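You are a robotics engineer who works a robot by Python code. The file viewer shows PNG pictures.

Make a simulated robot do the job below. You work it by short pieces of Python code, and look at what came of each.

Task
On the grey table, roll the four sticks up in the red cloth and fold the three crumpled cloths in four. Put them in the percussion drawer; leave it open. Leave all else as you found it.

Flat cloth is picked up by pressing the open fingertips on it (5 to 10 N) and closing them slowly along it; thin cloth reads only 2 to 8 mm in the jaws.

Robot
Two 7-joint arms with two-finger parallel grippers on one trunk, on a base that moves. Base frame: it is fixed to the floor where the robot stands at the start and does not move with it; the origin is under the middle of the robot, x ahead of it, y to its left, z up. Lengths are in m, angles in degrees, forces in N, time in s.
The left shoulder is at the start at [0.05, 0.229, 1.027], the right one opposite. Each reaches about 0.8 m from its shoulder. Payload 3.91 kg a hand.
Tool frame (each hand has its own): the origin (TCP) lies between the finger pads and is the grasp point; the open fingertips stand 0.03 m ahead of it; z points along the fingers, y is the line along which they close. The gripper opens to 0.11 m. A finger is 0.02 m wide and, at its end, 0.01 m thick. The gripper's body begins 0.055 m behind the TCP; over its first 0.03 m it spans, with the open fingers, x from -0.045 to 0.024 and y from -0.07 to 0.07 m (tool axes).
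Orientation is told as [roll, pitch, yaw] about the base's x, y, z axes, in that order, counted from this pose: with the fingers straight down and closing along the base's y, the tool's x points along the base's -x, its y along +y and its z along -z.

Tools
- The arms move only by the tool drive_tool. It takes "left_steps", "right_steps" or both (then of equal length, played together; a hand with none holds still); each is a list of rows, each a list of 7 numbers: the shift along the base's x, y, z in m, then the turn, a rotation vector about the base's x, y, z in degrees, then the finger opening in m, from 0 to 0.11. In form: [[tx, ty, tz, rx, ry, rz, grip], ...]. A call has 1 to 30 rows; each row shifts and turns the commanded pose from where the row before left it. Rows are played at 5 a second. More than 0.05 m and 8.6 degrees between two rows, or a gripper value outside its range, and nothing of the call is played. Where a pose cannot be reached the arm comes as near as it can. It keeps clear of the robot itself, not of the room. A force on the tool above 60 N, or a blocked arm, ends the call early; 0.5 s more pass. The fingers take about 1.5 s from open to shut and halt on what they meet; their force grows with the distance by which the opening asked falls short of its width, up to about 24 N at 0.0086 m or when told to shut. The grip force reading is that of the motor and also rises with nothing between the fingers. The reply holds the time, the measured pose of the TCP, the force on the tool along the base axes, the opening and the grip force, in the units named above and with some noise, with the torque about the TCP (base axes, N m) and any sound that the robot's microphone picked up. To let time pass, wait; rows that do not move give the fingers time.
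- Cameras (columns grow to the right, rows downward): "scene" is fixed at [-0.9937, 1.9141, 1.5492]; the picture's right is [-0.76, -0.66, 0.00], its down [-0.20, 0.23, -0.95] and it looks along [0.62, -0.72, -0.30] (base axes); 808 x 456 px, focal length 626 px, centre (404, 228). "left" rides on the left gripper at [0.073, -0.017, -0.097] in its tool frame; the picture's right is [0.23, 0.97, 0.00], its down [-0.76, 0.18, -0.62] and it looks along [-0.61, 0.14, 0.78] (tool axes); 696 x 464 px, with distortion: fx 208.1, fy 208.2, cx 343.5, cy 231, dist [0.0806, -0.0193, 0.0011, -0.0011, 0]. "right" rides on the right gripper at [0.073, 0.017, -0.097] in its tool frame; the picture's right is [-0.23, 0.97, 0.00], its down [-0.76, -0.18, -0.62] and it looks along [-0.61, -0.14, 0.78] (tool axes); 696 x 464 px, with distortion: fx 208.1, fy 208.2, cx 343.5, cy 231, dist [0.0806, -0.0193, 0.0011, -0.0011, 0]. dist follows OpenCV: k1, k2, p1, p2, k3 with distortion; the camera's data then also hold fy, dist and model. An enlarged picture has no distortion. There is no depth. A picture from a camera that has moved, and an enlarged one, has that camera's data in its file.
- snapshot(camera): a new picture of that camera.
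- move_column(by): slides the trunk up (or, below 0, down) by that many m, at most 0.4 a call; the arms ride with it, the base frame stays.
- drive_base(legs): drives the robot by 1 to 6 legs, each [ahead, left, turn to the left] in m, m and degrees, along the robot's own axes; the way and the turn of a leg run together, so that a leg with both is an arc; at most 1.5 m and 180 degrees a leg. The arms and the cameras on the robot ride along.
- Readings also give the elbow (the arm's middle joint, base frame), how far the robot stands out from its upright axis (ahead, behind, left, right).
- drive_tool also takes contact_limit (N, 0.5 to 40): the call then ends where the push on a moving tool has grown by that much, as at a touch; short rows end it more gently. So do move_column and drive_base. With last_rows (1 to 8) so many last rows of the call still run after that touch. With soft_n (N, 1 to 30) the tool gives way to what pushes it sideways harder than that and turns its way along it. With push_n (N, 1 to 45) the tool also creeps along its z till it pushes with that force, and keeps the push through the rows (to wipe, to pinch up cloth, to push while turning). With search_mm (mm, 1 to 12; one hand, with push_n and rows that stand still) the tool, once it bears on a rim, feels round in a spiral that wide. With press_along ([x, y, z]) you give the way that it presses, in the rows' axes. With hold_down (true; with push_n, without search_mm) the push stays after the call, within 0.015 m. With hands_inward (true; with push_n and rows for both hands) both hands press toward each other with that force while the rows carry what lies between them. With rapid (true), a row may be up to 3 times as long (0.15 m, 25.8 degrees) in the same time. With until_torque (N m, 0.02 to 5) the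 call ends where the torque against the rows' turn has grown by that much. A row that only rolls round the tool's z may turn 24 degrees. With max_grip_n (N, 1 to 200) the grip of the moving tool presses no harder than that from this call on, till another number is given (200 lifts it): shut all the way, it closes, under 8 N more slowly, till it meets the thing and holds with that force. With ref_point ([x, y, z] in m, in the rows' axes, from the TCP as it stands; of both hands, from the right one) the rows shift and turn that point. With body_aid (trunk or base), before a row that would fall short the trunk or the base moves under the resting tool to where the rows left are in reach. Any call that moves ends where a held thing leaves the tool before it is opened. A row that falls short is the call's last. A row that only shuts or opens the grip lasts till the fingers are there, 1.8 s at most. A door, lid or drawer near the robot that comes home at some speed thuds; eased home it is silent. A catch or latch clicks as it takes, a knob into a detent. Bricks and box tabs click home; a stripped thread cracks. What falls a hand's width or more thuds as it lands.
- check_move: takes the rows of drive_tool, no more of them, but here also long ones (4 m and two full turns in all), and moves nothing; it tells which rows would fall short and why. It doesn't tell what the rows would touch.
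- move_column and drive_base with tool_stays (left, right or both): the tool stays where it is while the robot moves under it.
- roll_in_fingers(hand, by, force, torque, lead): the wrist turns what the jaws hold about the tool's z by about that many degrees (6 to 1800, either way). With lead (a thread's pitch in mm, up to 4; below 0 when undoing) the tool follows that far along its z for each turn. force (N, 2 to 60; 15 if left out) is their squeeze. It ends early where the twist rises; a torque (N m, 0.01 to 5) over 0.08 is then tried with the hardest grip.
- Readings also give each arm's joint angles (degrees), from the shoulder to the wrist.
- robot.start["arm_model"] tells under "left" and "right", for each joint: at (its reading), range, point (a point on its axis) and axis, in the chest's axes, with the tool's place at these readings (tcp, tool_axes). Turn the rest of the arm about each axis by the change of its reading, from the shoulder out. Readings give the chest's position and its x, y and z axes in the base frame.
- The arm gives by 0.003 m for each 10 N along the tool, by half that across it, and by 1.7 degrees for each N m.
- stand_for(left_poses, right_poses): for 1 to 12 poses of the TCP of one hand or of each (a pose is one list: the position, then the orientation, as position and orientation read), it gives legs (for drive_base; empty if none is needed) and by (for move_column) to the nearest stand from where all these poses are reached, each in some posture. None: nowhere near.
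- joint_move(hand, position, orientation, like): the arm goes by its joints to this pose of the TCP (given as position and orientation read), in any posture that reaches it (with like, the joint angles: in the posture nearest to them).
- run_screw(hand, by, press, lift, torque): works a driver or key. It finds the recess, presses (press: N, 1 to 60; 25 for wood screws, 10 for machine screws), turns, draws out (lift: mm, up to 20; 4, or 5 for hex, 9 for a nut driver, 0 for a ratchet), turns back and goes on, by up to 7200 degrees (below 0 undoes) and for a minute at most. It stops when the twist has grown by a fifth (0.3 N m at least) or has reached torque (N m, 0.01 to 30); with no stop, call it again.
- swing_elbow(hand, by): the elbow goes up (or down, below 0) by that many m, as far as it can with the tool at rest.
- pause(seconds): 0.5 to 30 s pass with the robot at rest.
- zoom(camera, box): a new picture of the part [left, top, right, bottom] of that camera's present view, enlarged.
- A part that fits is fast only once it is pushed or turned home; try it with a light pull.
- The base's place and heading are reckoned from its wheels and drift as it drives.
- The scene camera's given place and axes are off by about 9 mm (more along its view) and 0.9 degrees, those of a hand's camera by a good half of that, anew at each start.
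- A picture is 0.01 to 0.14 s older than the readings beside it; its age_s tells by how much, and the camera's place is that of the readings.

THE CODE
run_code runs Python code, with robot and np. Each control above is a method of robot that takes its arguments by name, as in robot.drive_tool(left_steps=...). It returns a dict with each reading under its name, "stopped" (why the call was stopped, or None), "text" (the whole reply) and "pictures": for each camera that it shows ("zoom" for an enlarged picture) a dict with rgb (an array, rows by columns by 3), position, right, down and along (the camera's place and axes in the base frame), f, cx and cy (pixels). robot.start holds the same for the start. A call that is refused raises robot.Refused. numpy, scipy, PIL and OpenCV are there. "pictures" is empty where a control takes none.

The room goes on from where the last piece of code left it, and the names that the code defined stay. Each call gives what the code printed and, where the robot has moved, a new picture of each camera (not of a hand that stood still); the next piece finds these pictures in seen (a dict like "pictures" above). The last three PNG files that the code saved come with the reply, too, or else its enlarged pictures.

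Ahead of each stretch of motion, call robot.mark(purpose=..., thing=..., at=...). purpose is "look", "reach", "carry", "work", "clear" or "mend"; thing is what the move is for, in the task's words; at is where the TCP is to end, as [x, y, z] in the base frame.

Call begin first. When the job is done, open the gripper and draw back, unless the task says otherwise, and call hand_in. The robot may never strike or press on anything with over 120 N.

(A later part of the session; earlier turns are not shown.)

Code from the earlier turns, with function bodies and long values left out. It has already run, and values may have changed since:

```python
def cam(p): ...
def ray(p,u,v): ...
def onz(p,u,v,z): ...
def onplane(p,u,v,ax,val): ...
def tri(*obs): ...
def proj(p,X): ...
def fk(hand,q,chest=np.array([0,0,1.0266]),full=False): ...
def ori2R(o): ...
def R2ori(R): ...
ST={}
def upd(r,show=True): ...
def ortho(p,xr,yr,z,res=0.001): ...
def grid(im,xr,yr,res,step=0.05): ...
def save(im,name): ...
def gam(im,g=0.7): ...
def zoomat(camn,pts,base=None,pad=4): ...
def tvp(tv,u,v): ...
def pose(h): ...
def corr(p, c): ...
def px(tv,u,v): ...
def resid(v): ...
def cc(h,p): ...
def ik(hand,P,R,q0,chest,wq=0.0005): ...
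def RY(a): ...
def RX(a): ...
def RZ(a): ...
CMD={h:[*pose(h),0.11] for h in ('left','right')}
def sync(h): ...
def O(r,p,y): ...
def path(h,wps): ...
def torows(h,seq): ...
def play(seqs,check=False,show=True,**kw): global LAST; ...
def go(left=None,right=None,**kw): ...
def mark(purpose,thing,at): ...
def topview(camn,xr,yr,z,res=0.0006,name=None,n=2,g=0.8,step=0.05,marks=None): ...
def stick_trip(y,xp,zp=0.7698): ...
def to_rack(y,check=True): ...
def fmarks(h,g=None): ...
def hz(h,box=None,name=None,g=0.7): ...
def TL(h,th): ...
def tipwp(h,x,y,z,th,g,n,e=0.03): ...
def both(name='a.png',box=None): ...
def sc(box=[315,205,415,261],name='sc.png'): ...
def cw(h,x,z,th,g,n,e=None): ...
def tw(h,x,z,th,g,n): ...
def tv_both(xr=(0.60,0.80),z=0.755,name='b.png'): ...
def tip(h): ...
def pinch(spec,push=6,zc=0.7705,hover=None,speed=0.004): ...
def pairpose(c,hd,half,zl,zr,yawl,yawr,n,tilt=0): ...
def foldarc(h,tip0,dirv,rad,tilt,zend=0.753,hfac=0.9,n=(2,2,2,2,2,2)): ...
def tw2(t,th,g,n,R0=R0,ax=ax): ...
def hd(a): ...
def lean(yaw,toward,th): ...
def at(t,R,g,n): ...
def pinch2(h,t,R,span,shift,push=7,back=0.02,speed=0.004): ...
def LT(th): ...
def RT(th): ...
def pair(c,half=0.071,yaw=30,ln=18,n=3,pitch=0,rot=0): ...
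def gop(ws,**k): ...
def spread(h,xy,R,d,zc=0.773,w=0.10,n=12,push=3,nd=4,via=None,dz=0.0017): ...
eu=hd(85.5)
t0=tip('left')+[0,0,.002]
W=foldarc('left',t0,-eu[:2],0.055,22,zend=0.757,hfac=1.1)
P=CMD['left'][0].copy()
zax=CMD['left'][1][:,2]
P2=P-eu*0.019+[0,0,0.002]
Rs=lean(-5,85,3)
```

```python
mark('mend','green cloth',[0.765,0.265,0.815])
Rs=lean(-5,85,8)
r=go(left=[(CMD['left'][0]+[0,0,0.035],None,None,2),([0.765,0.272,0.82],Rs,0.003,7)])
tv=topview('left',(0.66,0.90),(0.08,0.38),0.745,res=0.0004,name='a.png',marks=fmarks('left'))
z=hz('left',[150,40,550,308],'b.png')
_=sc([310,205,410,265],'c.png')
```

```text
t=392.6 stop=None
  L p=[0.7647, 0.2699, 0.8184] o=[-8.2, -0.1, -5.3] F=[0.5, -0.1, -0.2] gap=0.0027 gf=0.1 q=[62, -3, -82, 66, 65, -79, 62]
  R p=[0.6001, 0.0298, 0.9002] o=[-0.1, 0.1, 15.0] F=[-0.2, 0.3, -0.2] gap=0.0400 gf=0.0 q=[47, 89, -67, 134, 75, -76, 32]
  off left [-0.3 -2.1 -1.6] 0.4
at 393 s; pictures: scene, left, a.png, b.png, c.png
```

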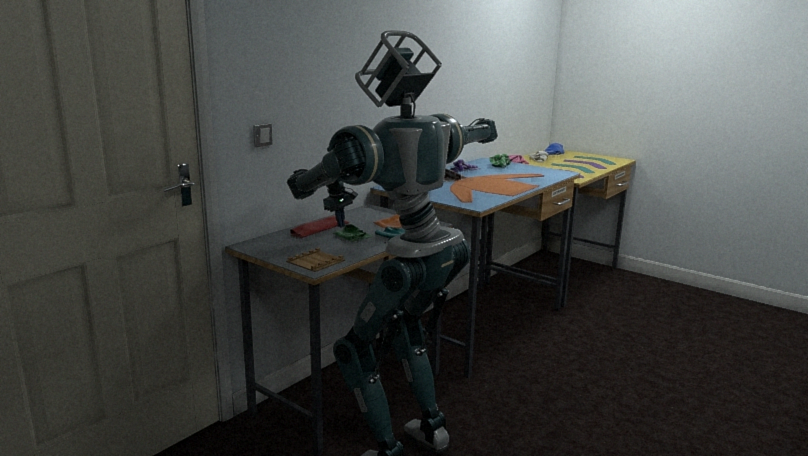

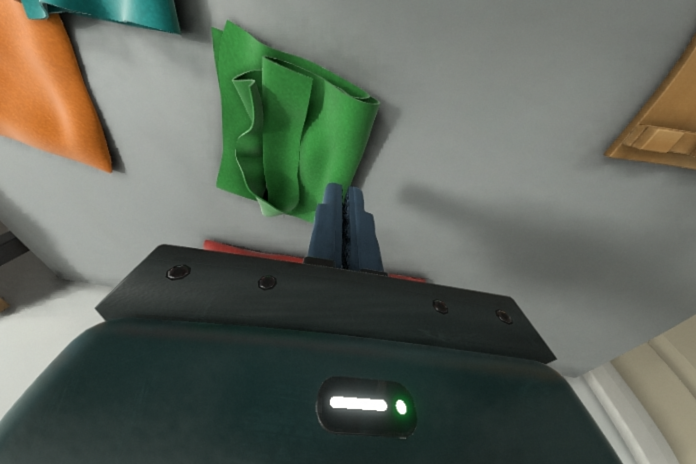

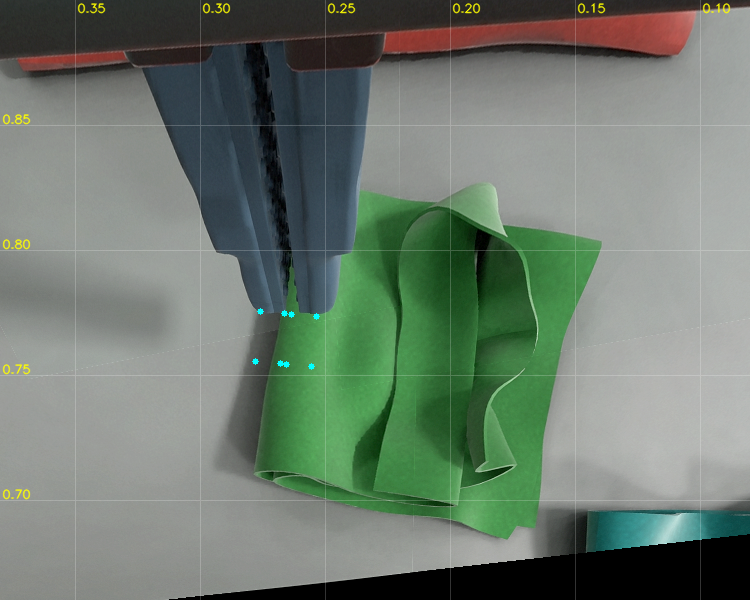

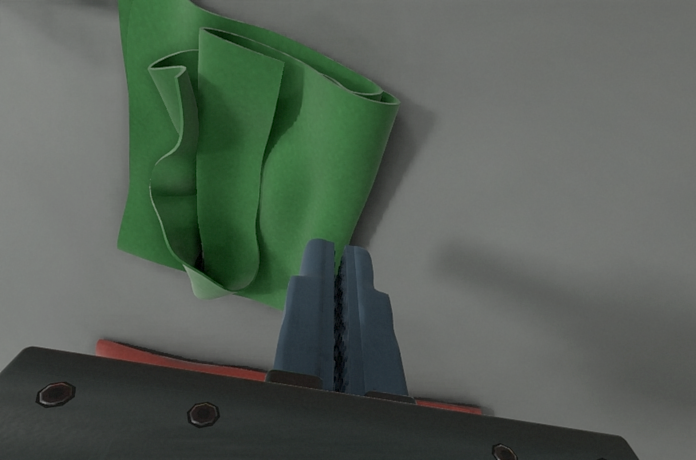

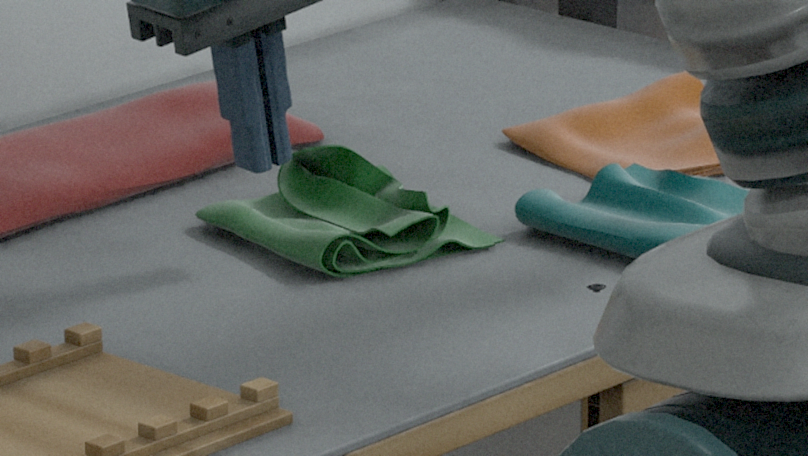

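```python
def spread2(h,S,yaw,side,w=0.09,push=4,zs=0.7445,nd=4,clear=0.005,t0=10,via=None,rate=0.008):
    """S: xy of the holding finger's inner face; side=+1: holding finger on the tool's +y side"""
    tow=yaw+90*side
    def wp(Sp,g,n):
        th=min(t0,np.degrees(np.arcsin(min(1,clear/(g+0.01)))))
        R=lean(yaw,tow,th);Sp=np.array(Sp)+[0,0,0.01*np.sin(np.radians(th))]
        return at(Sp-R@np.array([0,side*g/2,0]),R,g,n)
    go(**{h:(via or [])+[wp([S[0],S[1],zs],0.003,nd)]},show=False)
    for k in range(4):
        go(**{h:[(None,None,None,2)]},push_n=push,press_along=[0,0,-1],show=False);sync(h)
        print('press',ST[h+'_position'],ST[h+'_contact_force'])
        if ST[h+'_contact_force'][2]>0.55*push: break
    P,R=pose(h);Sp=P+R@np.array([0,side*0.0015,0.03])-[0,0,0.01*np.sin(np.radians(t0))]
    n=int(round(w/rate));gs=np.linspace(0.003,w,n+1)[1:]
    r=go(**{h:[wp(Sp,g,1) for g in gs]},push_n=push,press_along=[0,0,-1]);sync(h);return r
mark('work','green cloth',[0.749,0.202,0.775])
r=spread2('left',[0.7575,0.2455],-10,+1,w=0.092,zs=0.7435)
z=hz('left',[150,40,550,308],'b.png')
_=sc([310,205,410,265],'c.png')
```

```text
press [0.7584, 0.2468, 0.7736] [0.9, 0.0, 4.4]
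t=398.4 stop=None
  L p=[0.75, 0.2016, 0.7745] o=[-2.6, 0.2, -10.1] F=[-0.3, 0.9, 3.3] gap=0.0916 gf=0.2 q=[64, -24, -96, 37, 73, -72, 54]
  R p=[0.5998, 0.0298, 0.9003] o=[-0.1, 0.1, 15.0] F=[-0.3, 0.3, -0.2] gap=0.0400 gf=0.0 q=[47, 89, -67, 134, 75, -76, 32]
  off left [-0.1  2.5 -0.3] 0.3
at 398 s; pictures: scene, left, b.png, c.png
```

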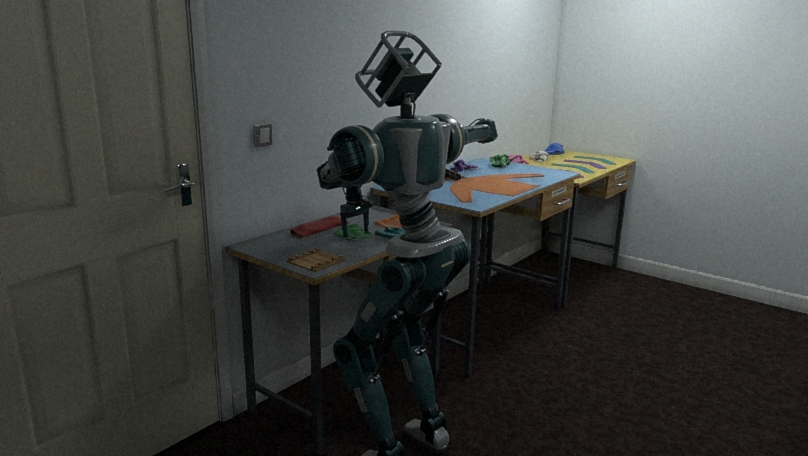

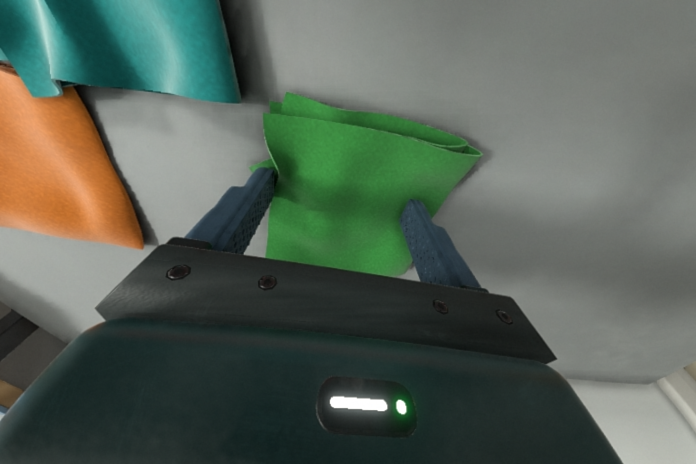

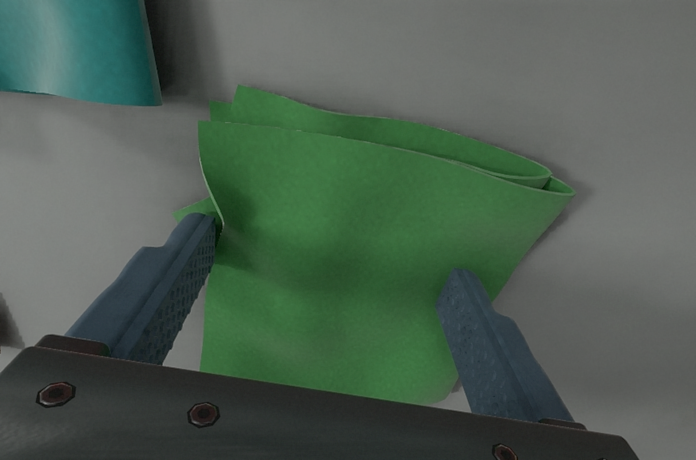

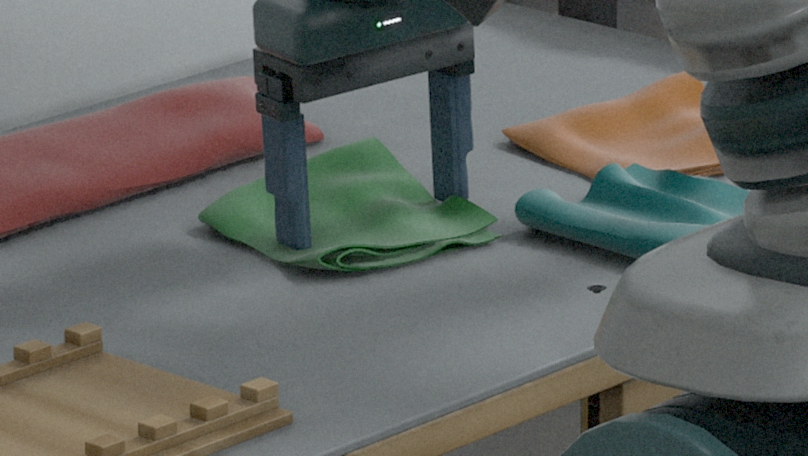

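```python
mark('clear','green cloth',[0.77,0.27,0.86])
r=go(left=[(CMD['left'][0]+[0,0.002,0.03],None,0.098,2),([0.775,0.255,0.86],O(0,0,-8),0.098,3)])
tv=topview('left',(0.64,0.88),(0.06,0.36),0.745,res=0.0004,name='a.png')
z=hz('left',[120,10,460,238],'b.png')
_=sc([320,210,400,258],'c.png')
```

```text
t=399.9 stop=None
  L p=[0.7746, 0.2553, 0.8588] o=[-0.5, 0.0, -8.0] F=[0.5, 0.3, -0.1] gap=0.0975 gf=0.1 q=[74, -10, -92, 58, 77, -82, 61]
  R p=[0.6, 0.0296, 0.9002] o=[-0.1, 0.1, 15.0] F=[-0.1, 0.3, -0.3] gap=0.0400 gf=0.0 q=[47, 89, -67, 134, 75, -76, 32]
at 400 s; pictures: scene, left, a.png, b.png, c.png
```

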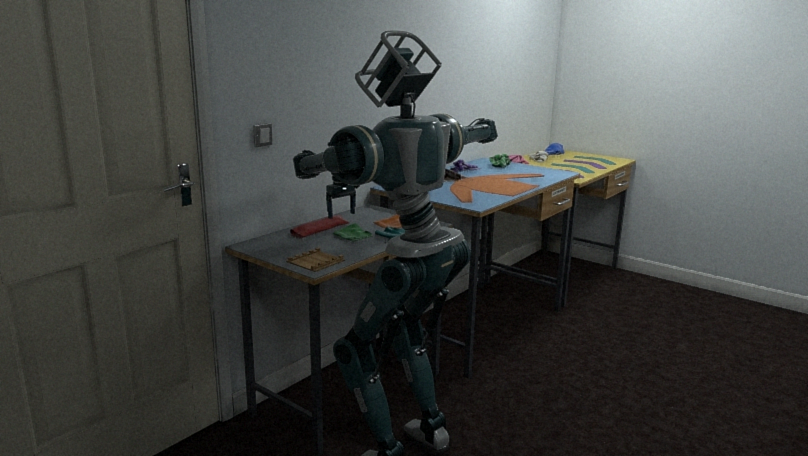

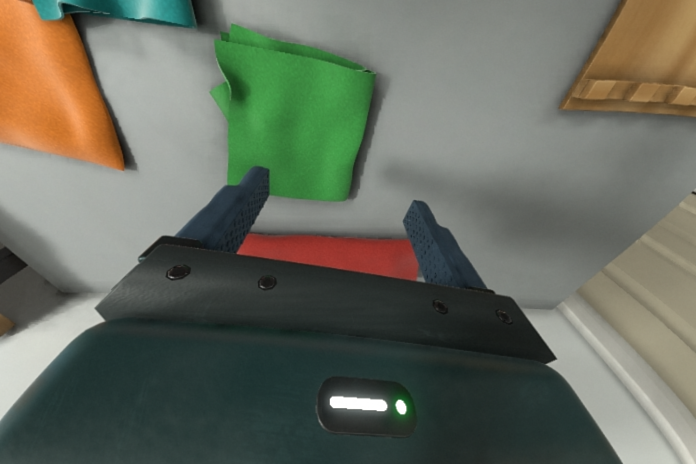

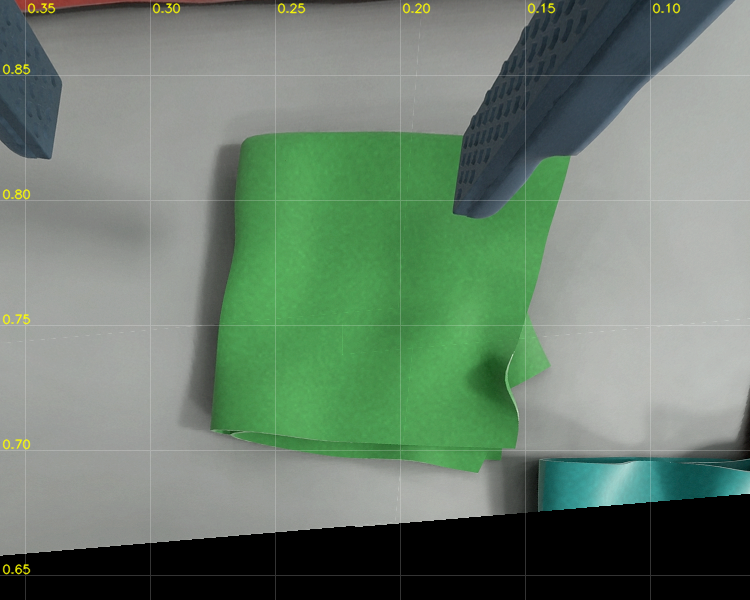

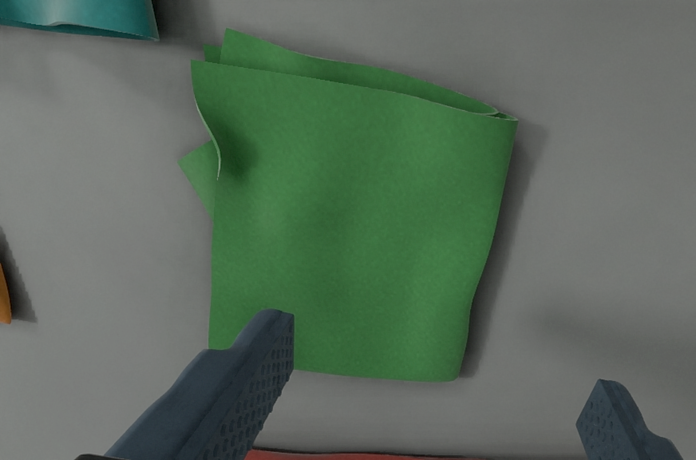

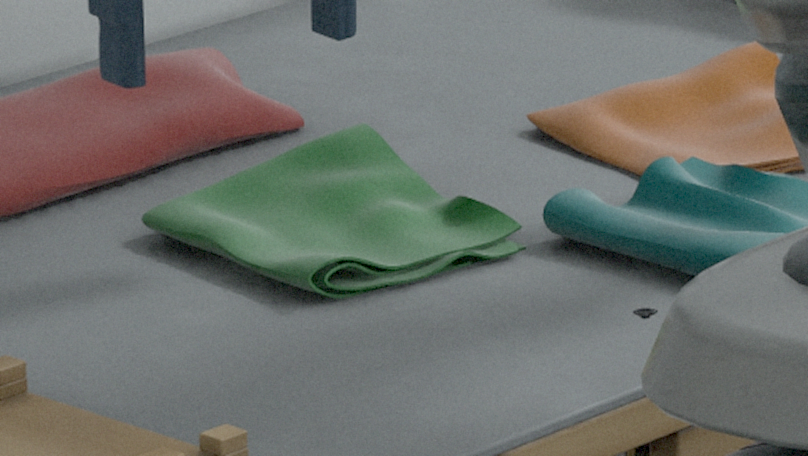

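```python
pA=cc('right',hz('right',[260,10,440,130],'a.png'))
mark('reach','percussion drawer',[0.505,0.04,0.626])
r=robot.drive_base(legs=[[0,0.062,-0.2]]);upd(r)
print(ST['robot x, y, heading'],r['stopped'])
sync('left');sync('right')
pB=cc('right',hz('right',[200,10,380,130],'b.png'))
```

```text
t=402.6 stop=stopped in leg 1: the robot was blocked (the scanner: something stands in the base's way); the commanded pose is now the measured one
  L p=[0.7744, 0.271, 0.8585] o=[-0.5, 0.1, -8.1] F=[0.0, 0.0, -0.6] gap=0.0975 gf=0.1 q=[74, -10, -92, 58, 77, -82, 61]
  R p=[0.5993, 0.0465, 0.9] o=[-0.1, 0.1, 14.9] F=[-0.1, 0.4, -0.3] gap=0.0400 gf=0.1 q=[47, 89, -67, 134, 75, -76, 32]
[0.312, 0.3917, 0.1] stopped in leg 1: the robot was blocked (the scanner: something stands in the base's way); the commanded pose is now the measured one
at 403 s; pictures: scene, right, left, a.png, b.png
```

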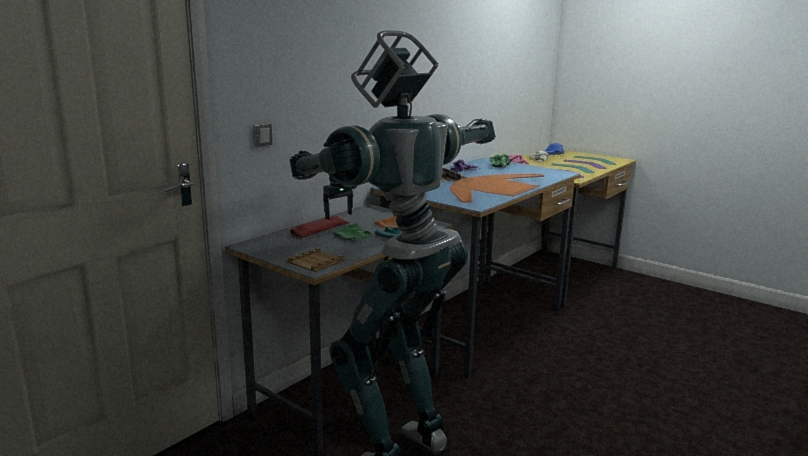

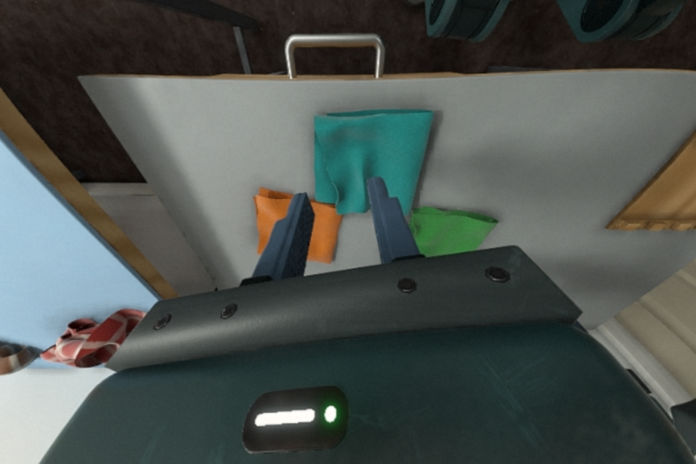

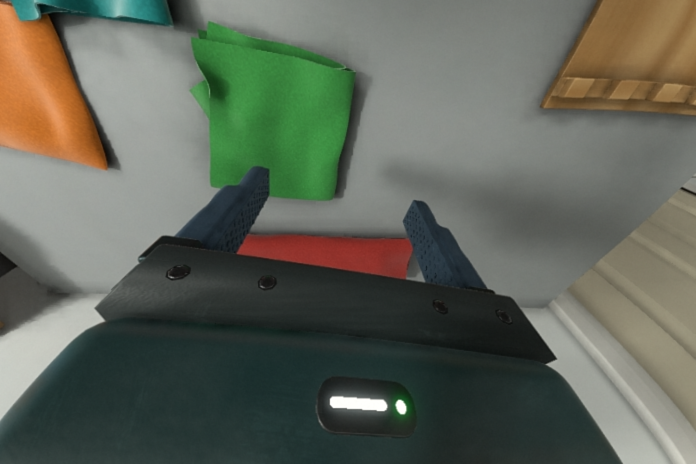

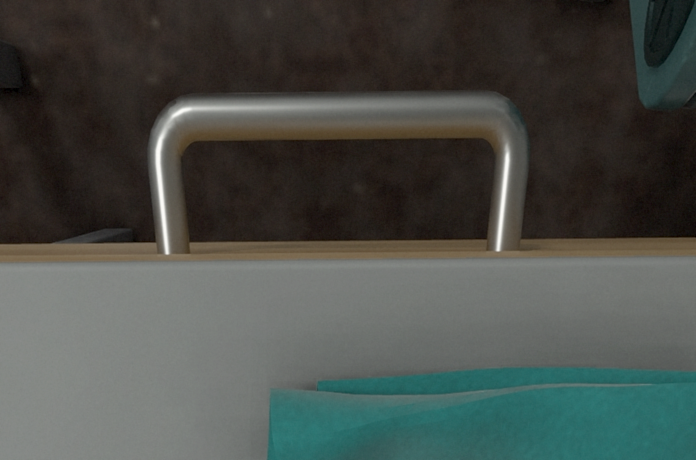

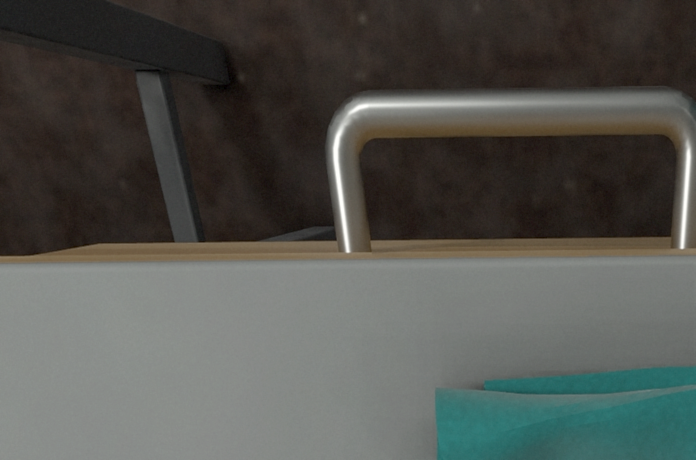

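```python
pC=cc('right',hz('right',[180,20,560,270],'a.png'))
print('bar',onz(pA,175,118,0.62),onz(pA,500,112,0.62),'dia',onz(pA,340,92,0.62)-onz(pA,340,139,0.62))
print('face bottom right',onz(pB,98,244,0.55),' face line',onz(pB,690,238,0.55),'table edge',onz(pB,350,260,0.735))
print(ST['chest position'],ST['robot x, y, heading'])
```

```text
bar [ 0.514 -0.021  0.62 ] [0.5087 0.0901 0.62  ] dia [-0.0121 -0.0006  0.    ]
face bottom right [ 0.5576 -0.149   0.55  ]  face line [0.5473 0.1075 0.55  ] table edge [ 0.5462 -0.0043  0.735 ]
[0.3131, 0.3885, 1.1768] [0.312, 0.3917, 0.1]
at 403 s; pictures: a.png
```

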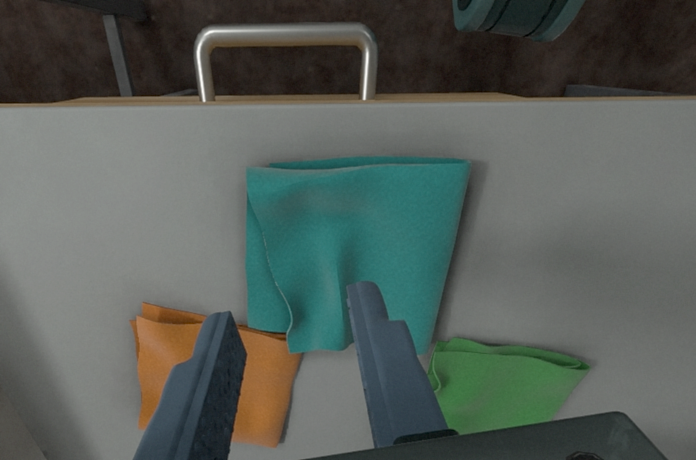

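```python
r=robot.drive_base(legs=[[-0.028,0.042,10]]);upd(r)
print(ST['robot x, y, heading'],ST['chest position'],r['stopped'])
sync('left');sync('right')
pD=cc('right',hz('right',[130,10,430,210],'b.png'))
```

```text
t=403.9 stop=None
  L p=[0.7561, 0.3931, 0.859] o=[-0.5, 0.1, 1.9] F=[0.5, 0.1, -0.2] gap=0.0975 gf=0.1 q=[74, -10, -92, 58, 77, -82, 61]
  R p=[0.6227, 0.1413, 0.9001] o=[-0.2, 0.1, 25.0] F=[-0.1, 0.3, -0.1] gap=0.0400 gf=0.0 q=[47, 89, -67, 134, 75, -76, 32]
[0.2811, 0.4301, 10.3] [0.2811, 0.4281, 1.1767] None
at 404 s; pictures: scene, right, left, b.png
```

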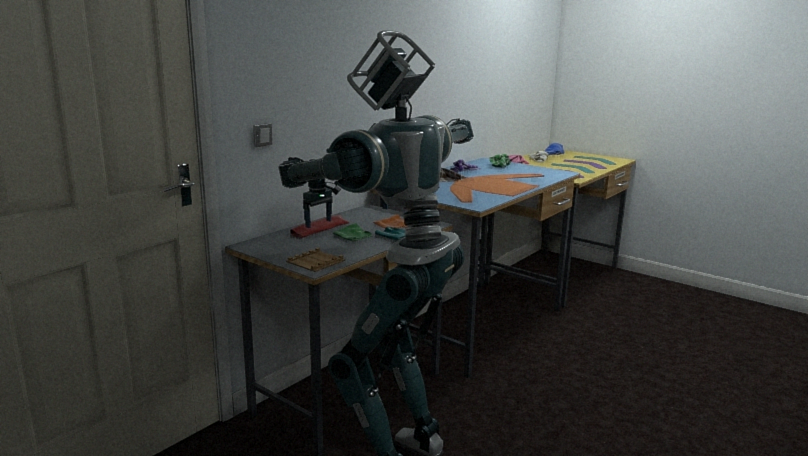

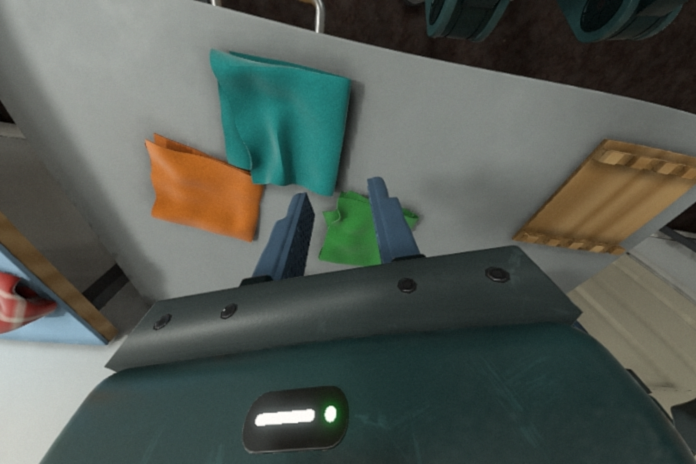

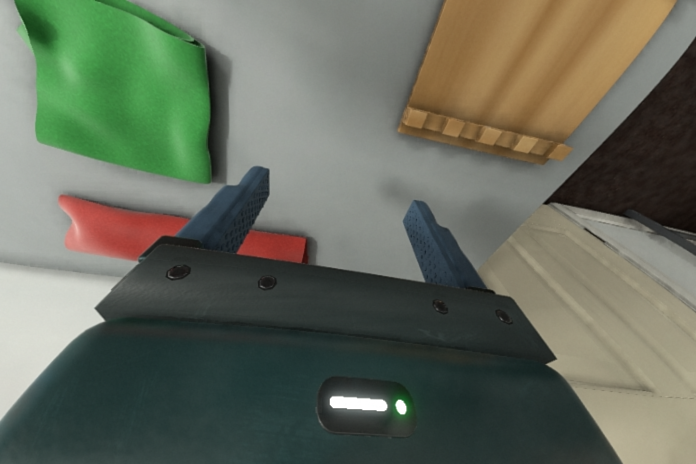

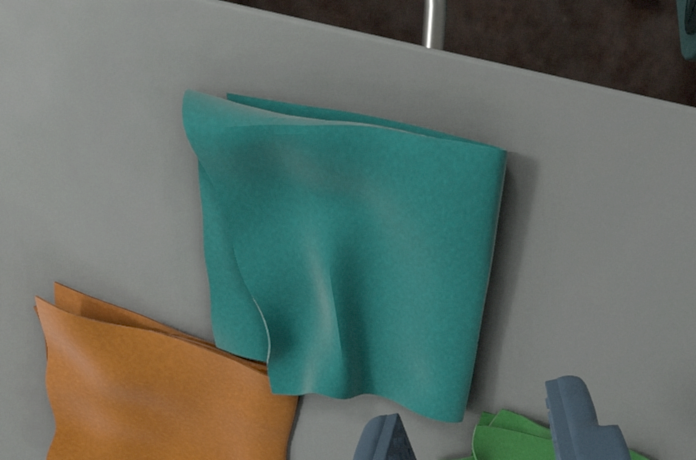

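```python
def simik(h,wps,q=None,every=2):
    seq=path(h,wps);hdg=ST['robot x, y, heading'][2];c=np.array(ST['chest position']);Rb=RZ(-hdg)
    q=np.array(ST[h+'_joint angles'],float) if q is None else q
    for i,(P,R,g) in enumerate(seq):
        qn,e,er=ik(h,Rb@(P-c)+c,Rb@R,q,c)
        if i%every==every-1 or e>0.002: print(i+1,np.round(P,3),np.round(qn),'dq %.0f'%np.abs(qn-q).max(),'ERR %.3f %.1f'%(e,er) if e>0.001 or er>0.5 else '')
        q=qn
    return q
ed=hd(2.3);BAR=np.array([0.511,0.035,0.62])
RH=lean(92.3,182.3,55);zh=RH[:,2]
wh=[([0.52,0.07,0.87],lean(60,182,8),0.04,5),([0.445,0.036,0.76],lean(88,182,34),0.04,5),(BAR-0.075*zh,RH,0.04,4)]
q=simik('right',wh+[(BAR-0.012*zh,None,None,3),(BAR-0.012*zh-0.32*ed,None,None,12)])
_=go(right=wh+[(BAR-0.012*zh,None,None,3),(BAR-0.012*zh-0.32*ed,None,None,12)],check=True)
```

```text
2 [0.578 0.108 0.894] [ 43. 103. -73. 141.  69. -63.  16.] dq 8 
4 [0.538 0.08  0.879] [ -6. 123. -51. 143.  50. -28.  22.] dq 29 ERR 0.005 1.1
5 [0.52 0.07 0.87] [ -2. 122. -62. 143.  38. -25.  20.] dq 12 ERR 0.006 1.3
6 [0.501 0.061 0.856] [ 24. 118. -90. 143.  24. -29.  13.] dq 29 ERR 0.008 1.7
8 [0.463 0.045 0.811] [  64.  123. -140.  139.  -12.  -29.    9.] dq 19 
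10 [0.445 0.036 0.76 ] [  46.   97. -146.  125.  -61.  -53.   55.] dq 16 
12 [0.446 0.034 0.708] [  31.   74. -144.  110.  -62.  -78.   67.] dq 11 
14 [0.45  0.033 0.663] [  20.   60. -139.   92.  -59.  -91.   73.] dq 9 
16 [0.488 0.034 0.633] [  22.   57. -137.   86.  -56.  -85.   75.] dq 4 
18 [0.5   0.035 0.627] [  23.   56. -136.   85.  -56.  -83.   76.] dq 0 
20 [0.486 0.034 0.627] [  21.   56. -136.   84.  -56.  -85.   76.] dq 1 
22 [0.456 0.033 0.627] [  17.   54. -137.   83.  -56.  -89.   77.] dq 2 
24 [0.407 0.031 0.627] [  10.   51. -137.   80.  -56.  -95.   78.] dq 4 
26 [0.336 0.028 0.627] [  -1.   45. -136.   72.  -55. -102.   81.] dq 6 
28 [0.24  0.024 0.627] [ -17.   35. -133.   55.  -52. -107.   88.] dq 11 
right rows 29 max step 0.058 7.6
right hand would fall short: row 4, 5, 6, 7, 8 (row 4: joint 4 at its end (1 is at the shoulder); short by 0.009 m and 3.0 degrees; another posture of the arm reaches the last pose; with body_aid the robot looks for a place from which the rows are in reach)
at 404 s; pictures: scene
```

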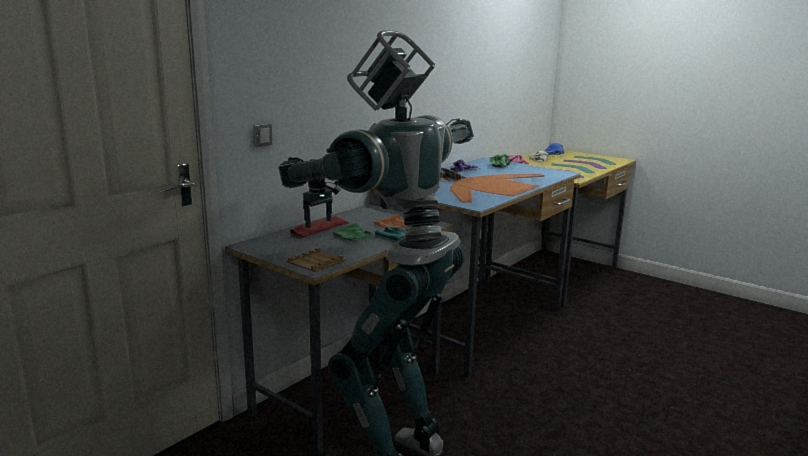

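```python
RH=lean(92.3,182.3,50);zh=RH[:,2]
wh=[([0.56,0.05,0.835],lean(52,182,2),0.04,4),([0.475,0.01,0.785],lean(78,182,16),0.04,4),([0.445,0.022,0.72],lean(90,182,36),0.04,3),(BAR-0.075*zh,RH,0.04,3)]
rest=[(BAR-0.012*zh,None,None,3),(BAR-0.012*zh-0.32*ed,None,None,13)]
q=simik('right',wh+rest)
_=go(right=wh+rest,check=True)
```

```text
2 [0.594 0.088 0.866] [ 41. 100. -75. 133.  71. -60.  11.] dq 10 
4 [0.56  0.05  0.835] [ 36. 106. -83. 131.  65. -46.  -5.] dq 7 
6 [0.515 0.023 0.811] [ 35. 111. -99. 132.  38. -30.  -3.] dq 15 
8 [0.475 0.01  0.785] [  52.  114. -126.  130.    5.  -23.    4.] dq 16 
10 [0.45  0.017 0.742] [  50.   98. -146.  121.  -56.  -44.   56.] dq 40 
12 [0.446 0.026 0.701] [  34.   76. -145.  109.  -61.  -72.   67.] dq 10 
14 [0.454 0.033 0.668] [  25.   64. -140.   97.  -59.  -85.   71.] dq 6 
16 [0.49  0.034 0.635] [  26.   60. -138.   90.  -56.  -79.   73.] dq 4 
18 [0.501 0.035 0.628] [  27.   59. -138.   89.  -55.  -77.   74.] dq 0 
20 [0.489 0.034 0.628] [  25.   58. -138.   88.  -55.  -79.   74.] dq 1 
22 [0.465 0.033 0.628] [  22.   57. -138.   88.  -56.  -82.   75.] dq 2 
24 [0.424 0.031 0.628] [  16.   55. -138.   86.  -56.  -88.   76.] dq 3 
26 [0.365 0.029 0.628] [   7.   51. -138.   81.  -55.  -95.   78.] dq 5 
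28 [0.285 0.026 0.628] [  -6.   43. -136.   70.  -54. -102.   82.] dq 7 
30 [0.182 0.022 0.628] [ -25.   31. -132.   46.  -50. -105.   91.] dq 15 
right rows 30 max step 0.055 7.8
every row is in reach
at 404 s; pictures: scene
```

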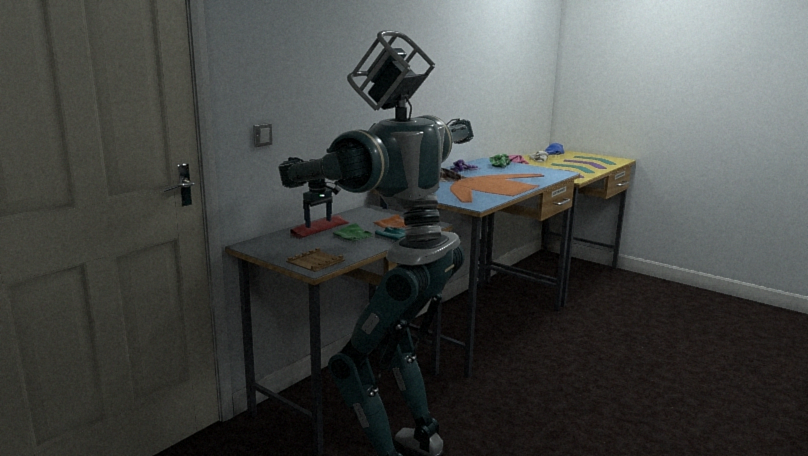

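```python
mark('reach','percussion drawer',BAR-0.012*zh)
r=go(right=wh,left=[([0.68,0.53,0.90],O(0,0,5),0.08,10)])
pE=cc('right',hz('right',[190,90,490,290],'b.png'))
pF=cc('right',robot.snapshot(camera='right')['pictures']['right'])
print(np.round(proj(pE,[[0.514,-0.021,0.62],[0.5087,0.09,0.62],BAR])))
```

```text
t=407.2 stop=None
  L p=[0.6795, 0.53, 0.8998] o=[0.1, 0.1, 5.1] F=[0.4, 0.3, -0.2] gap=0.0814 gf=0.1 q=[77, 21, -90, 100, 77, -87, 75]
  R p=[0.4539, 0.033, 0.6676] o=[-49.9, 0.0, 92.2] F=[-1.2, -1.0, 0.6] gap=0.0400 gf=0.2 q=[19, 66, -132, 98, -62, -82, 69]
[[298.   3.]
 [376. 300.]
 [345. 181.]]
at 407 s; pictures: scene, right, left, b.png
```

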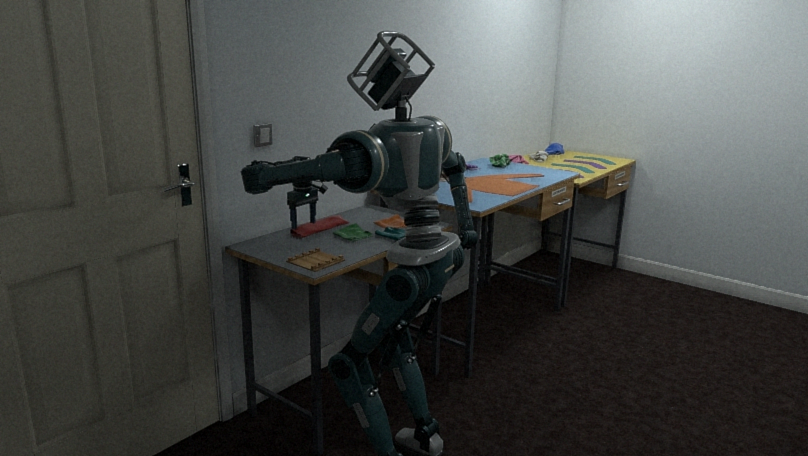

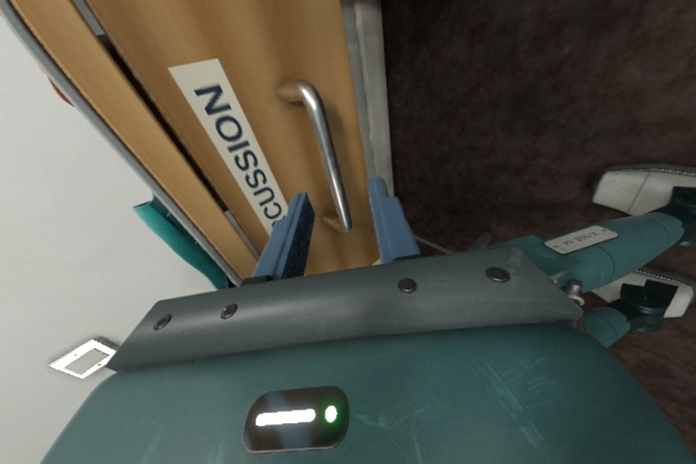

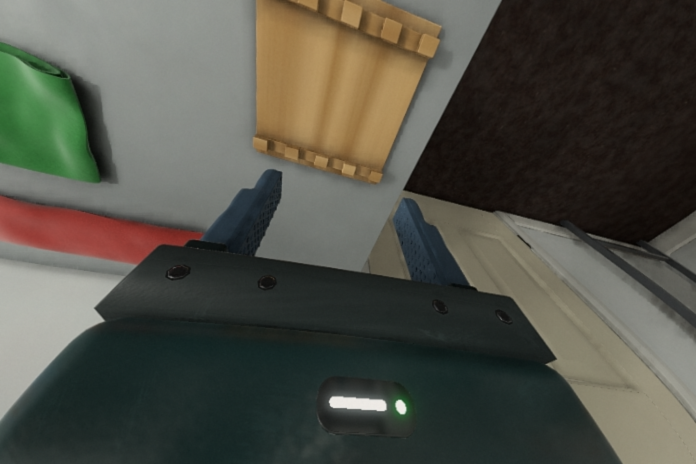

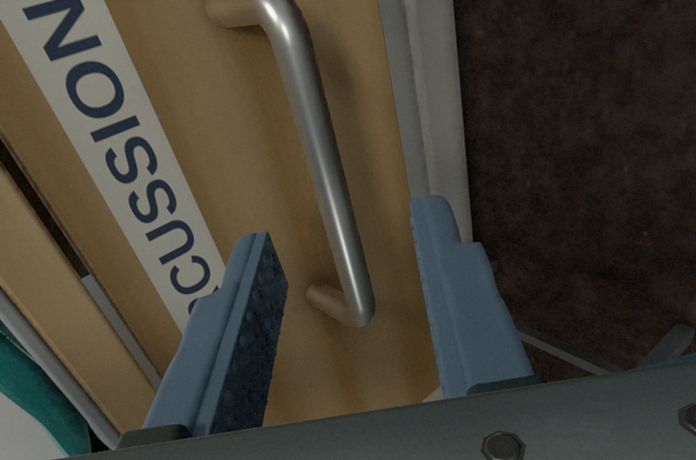

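```python
print(tri((pA,178,122),(pE,280,14)),tri((pA,500,115),(pE,360,310)))
print(tri((pA,172,252),(pE,212,8)),tri((pA,504,249),(pE,314,294)))
for u,v in [(385,50),(410,180)]: print('face bottom',onplane(pE,u,v,0,0.553))
for u,v in [(10,150),(130,330)]: print('face top',onplane(pE,u,v,0,0.553))
```

```text
(array([ 0.5153, -0.0195,  0.6261]), [0.0003, 0.0003]) (array([0.5096, 0.0893, 0.6286]), [0.0006, 0.0006])
(array([ 0.551 , -0.0233,  0.6294]), [0.0003, 0.0003]) (array([0.5458, 0.0968, 0.629 ]), [0.0006, 0.0006])
face bottom [0.553  0.0118 0.5547]
face bottom [0.553  0.0756 0.5507]
face top [ 0.553  -0.0057  0.7062]
face top [0.553  0.0672 0.7067]
at 407 s; pictures: none, as the robot has not moved
```

```python
BAR=np.array([0.5125,0.035,0.6275])
G=BAR-0.011*zh
mark('reach','percussion drawer',G)
r=go(right=[(BAR-0.045*zh,None,0.033,2),(G,None,0.032,3),(None,None,0.0,1)])
mark('work','percussion drawer',G-0.27*ed)
r=go(right=[(G-0.03*ed,None,None,4)],contact_limit=35)
```

```text
t=409.3 stop=None
  L p=[0.6794, 0.5299, 0.8999] o=[0.1, 0.1, 5.1] F=[0.5, 0.1, -0.3] gap=0.0814 gf=0.1 q=[77, 21, -90, 100, 77, -87, 75]
  R p=[0.5036, 0.035, 0.6337] o=[-49.7, 0.0, 92.2] F=[-3.8, -0.8, 0.8] gap=0.0118 gf=23.7 q=[17, 65, -121, 91, -61, -71, 69]
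t=410.9 stop=None
  L p=[0.6798, 0.53, 0.8996] o=[0.1, 0.1, 5.1] F=[0.2, 0.0, -0.2] gap=0.0814 gf=0.1 q=[77, 21, -91, 100, 77, -87, 75]
  R p=[0.4821, 0.0341, 0.6336] o=[-50.7, -0.1, 92.2] F=[9.8, -1.4, 0.8] gap=0.0118 gf=24.1 q=[13, 63, -121, 90, -62, -75, 70]
  off right [ 8.   0.6 -1. ] 0.7
at 411 s; pictures: scene, right
```

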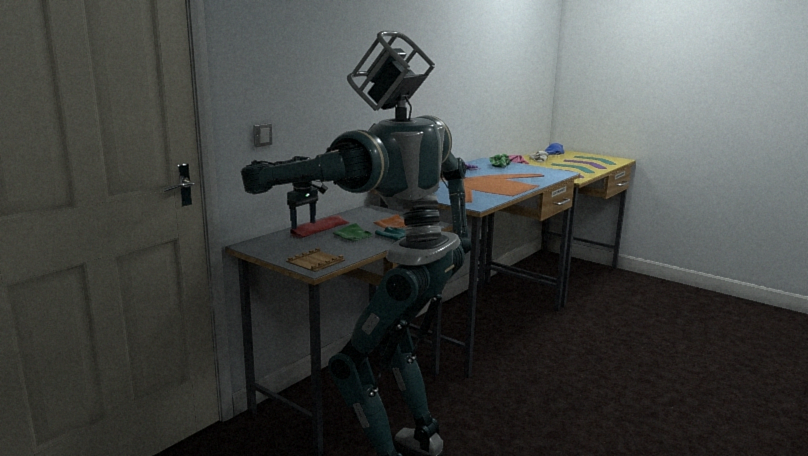

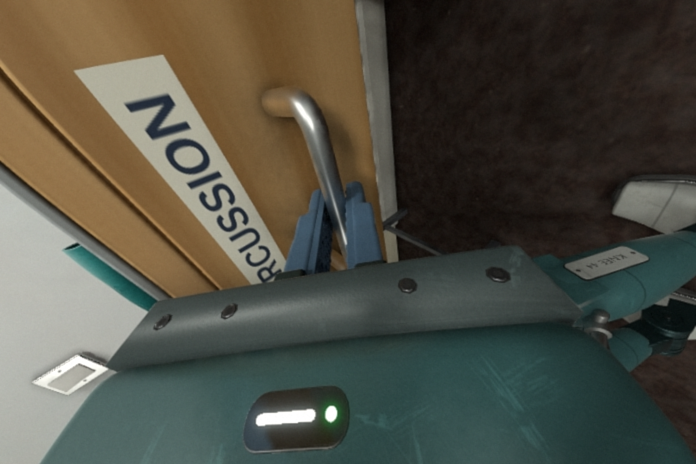

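```python
r=go(right=[(G-0.05*ed,None,None,2),(G-0.17*ed,None,None,7),(G-0.19*ed,None,None,2)])
if not r['stopped'] and ST['right_contact_force'][0]<18:
    r=go(right=[(G-0.33*ed,None,None,14)],contact_limit=9)
print(r['text'][:300])
_=sc([330,190,520,320],'c.png')
```

```text
t=413.5 stop=None
  L p=[0.6802, 0.5304, 0.8995] o=[0.1, 0.1, 5.1] F=[0.3, 0.2, -0.3] gap=0.0814 gf=0.0 q=[77, 21, -91, 100, 77, -87, 75]
  R p=[0.3216, 0.0282, 0.6352] o=[-50.9, -0.2, 92.0] F=[9.9, 1.2, 5.3] gap=0.0118 gf=24.2 q=[-10, 52, -120, 77, -66, -93, 76]
  off right [7.4 1.2 0.6] 1.0
t=419.5 stop=None
  L p=[0.6803, 0.5308, 0.8994] o=[0.1, 0.1, 5.1] F=[0.4, 0.1, -0.3] gap=0.0814 gf=0.1 q=[77, 21, -91, 100, 77, -87, 75]
  R p=[0.18, 0.0234, 0.636] o=[-50.9, -0.3, 92.1] F=[9.9, 4.2, 10.2] gap=0.0118 gf=24.0 q=[-32, 35, -114, 47, -65, -101, 87]
  off right [5.7 2.  1.4] 1.0
time: 419.5
left_position: [0.6803, 0.5308, 0.8994]
left_orientation: [0.1, 0.1, 5.1]
left_contact_force: [0.4, 0.1, -0.3]
left_moment: [0.0, 0.06, 0.01]
left_finger_gap: 0.0814
left_finger_force: 0.1
left_joint angles: [76.9, 20.8, -90.6, 100.3, 77.1, -87.2, 74.8]
left_elbow: [0.558, 0.8039, 1.11]
at 420 s; pictures: scene, right, c.png
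```

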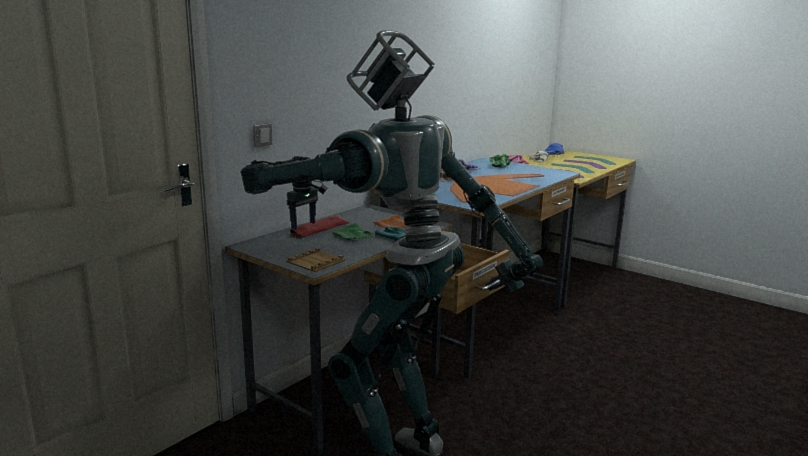

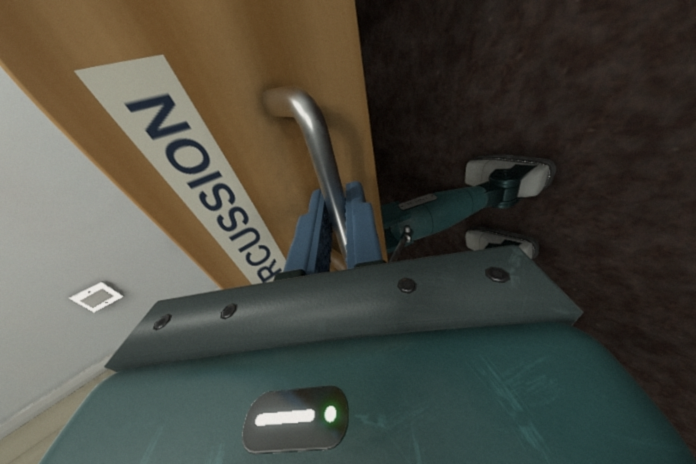

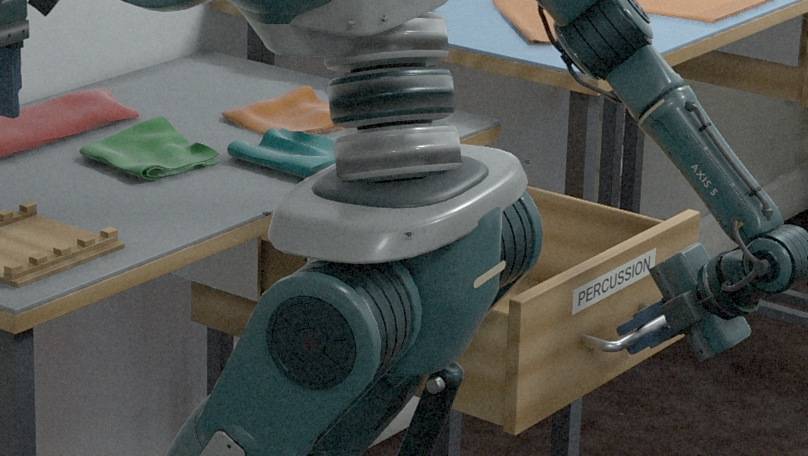

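```python
sync('right');P=CMD['right'][0].copy()
w=[(P+[0.002,0,0.001],None,0.034,2),(P-0.045*zh,None,0.036,2),([0.16,0.005,0.76],lean(92,182,30),None,4),([0.27,0.0,0.815],lean(90,182,8),None,4),([0.40,0.0,0.825],lean(88,182,0),0.06,4)]
q=simik('right',w);_=go(right=w,check=True)
```

```text
2 [0.182 0.023 0.637] [ -31.   35. -114.   48.  -66. -101.   87.] dq 0 
4 [0.146 0.022 0.665] [ -36.   34. -115.   47.  -66. -105.   87.] dq 3 
6 [0.15  0.014 0.712] [ -32.   49. -120.   73.  -69. -104.   78.] dq 12 
8 [0.16  0.005 0.76 ] [ -28.   62. -125.   93.  -72.  -98.   72.] dq 9 
10 [0.203 0.002 0.794] [ -20.   80. -126.  112.  -74.  -81.   68.] dq 10 
12 [0.27  0.    0.815] [ -15.  102. -115.  128.  -70.  -52.   63.] dq 15 
14 [0.332 0.    0.822] [ -14.  112. -101.  134.  -57.  -34.   58.] dq 9 
16 [0.4   0.    0.825] [-23. 120. -77. 135. -35. -21.  52.] dq 13 
right rows 16 max step 0.036 5.5
every row is in reach
at 420 s; pictures: scene
```

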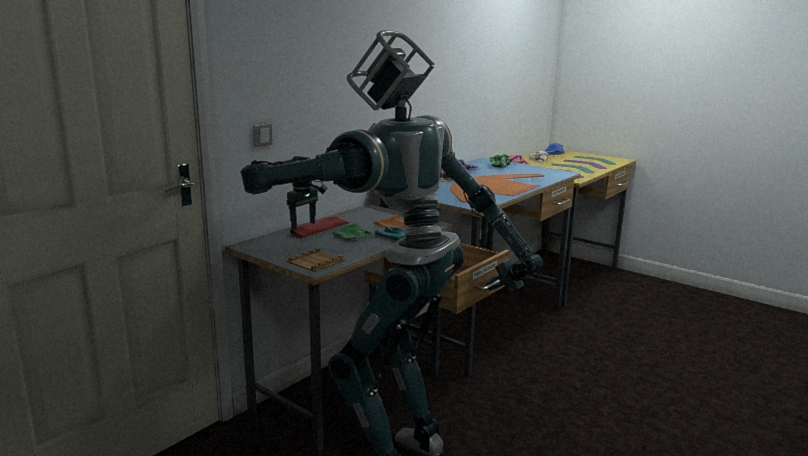

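```python
mark('clear','percussion drawer',[0.40,0.0,0.825])
r=go(right=w)
tvd=topview('right',(0.18,0.66),(-0.22,0.28),0.565,res=0.0007,name='a.png')
```

```text
t=423.5 stop=None
  L p=[0.6797, 0.5301, 0.9] o=[0.1, 0.0, 5.1] F=[0.2, 0.0, -0.1] gap=0.0814 gf=0.1 q=[77, 21, -91, 100, 77, -87, 75]
  R p=[0.3942, -0.0021, 0.8237] o=[1.1, 0.2, 88.6] F=[-0.2, 0.2, 0.1] gap=0.0600 gf=0.1 q=[-21, 119, -79, 135, -30, -20, 46]
  off right [-5.8 -2.1 -1.3] 1.3
at 423 s; pictures: scene, right, a.png
```

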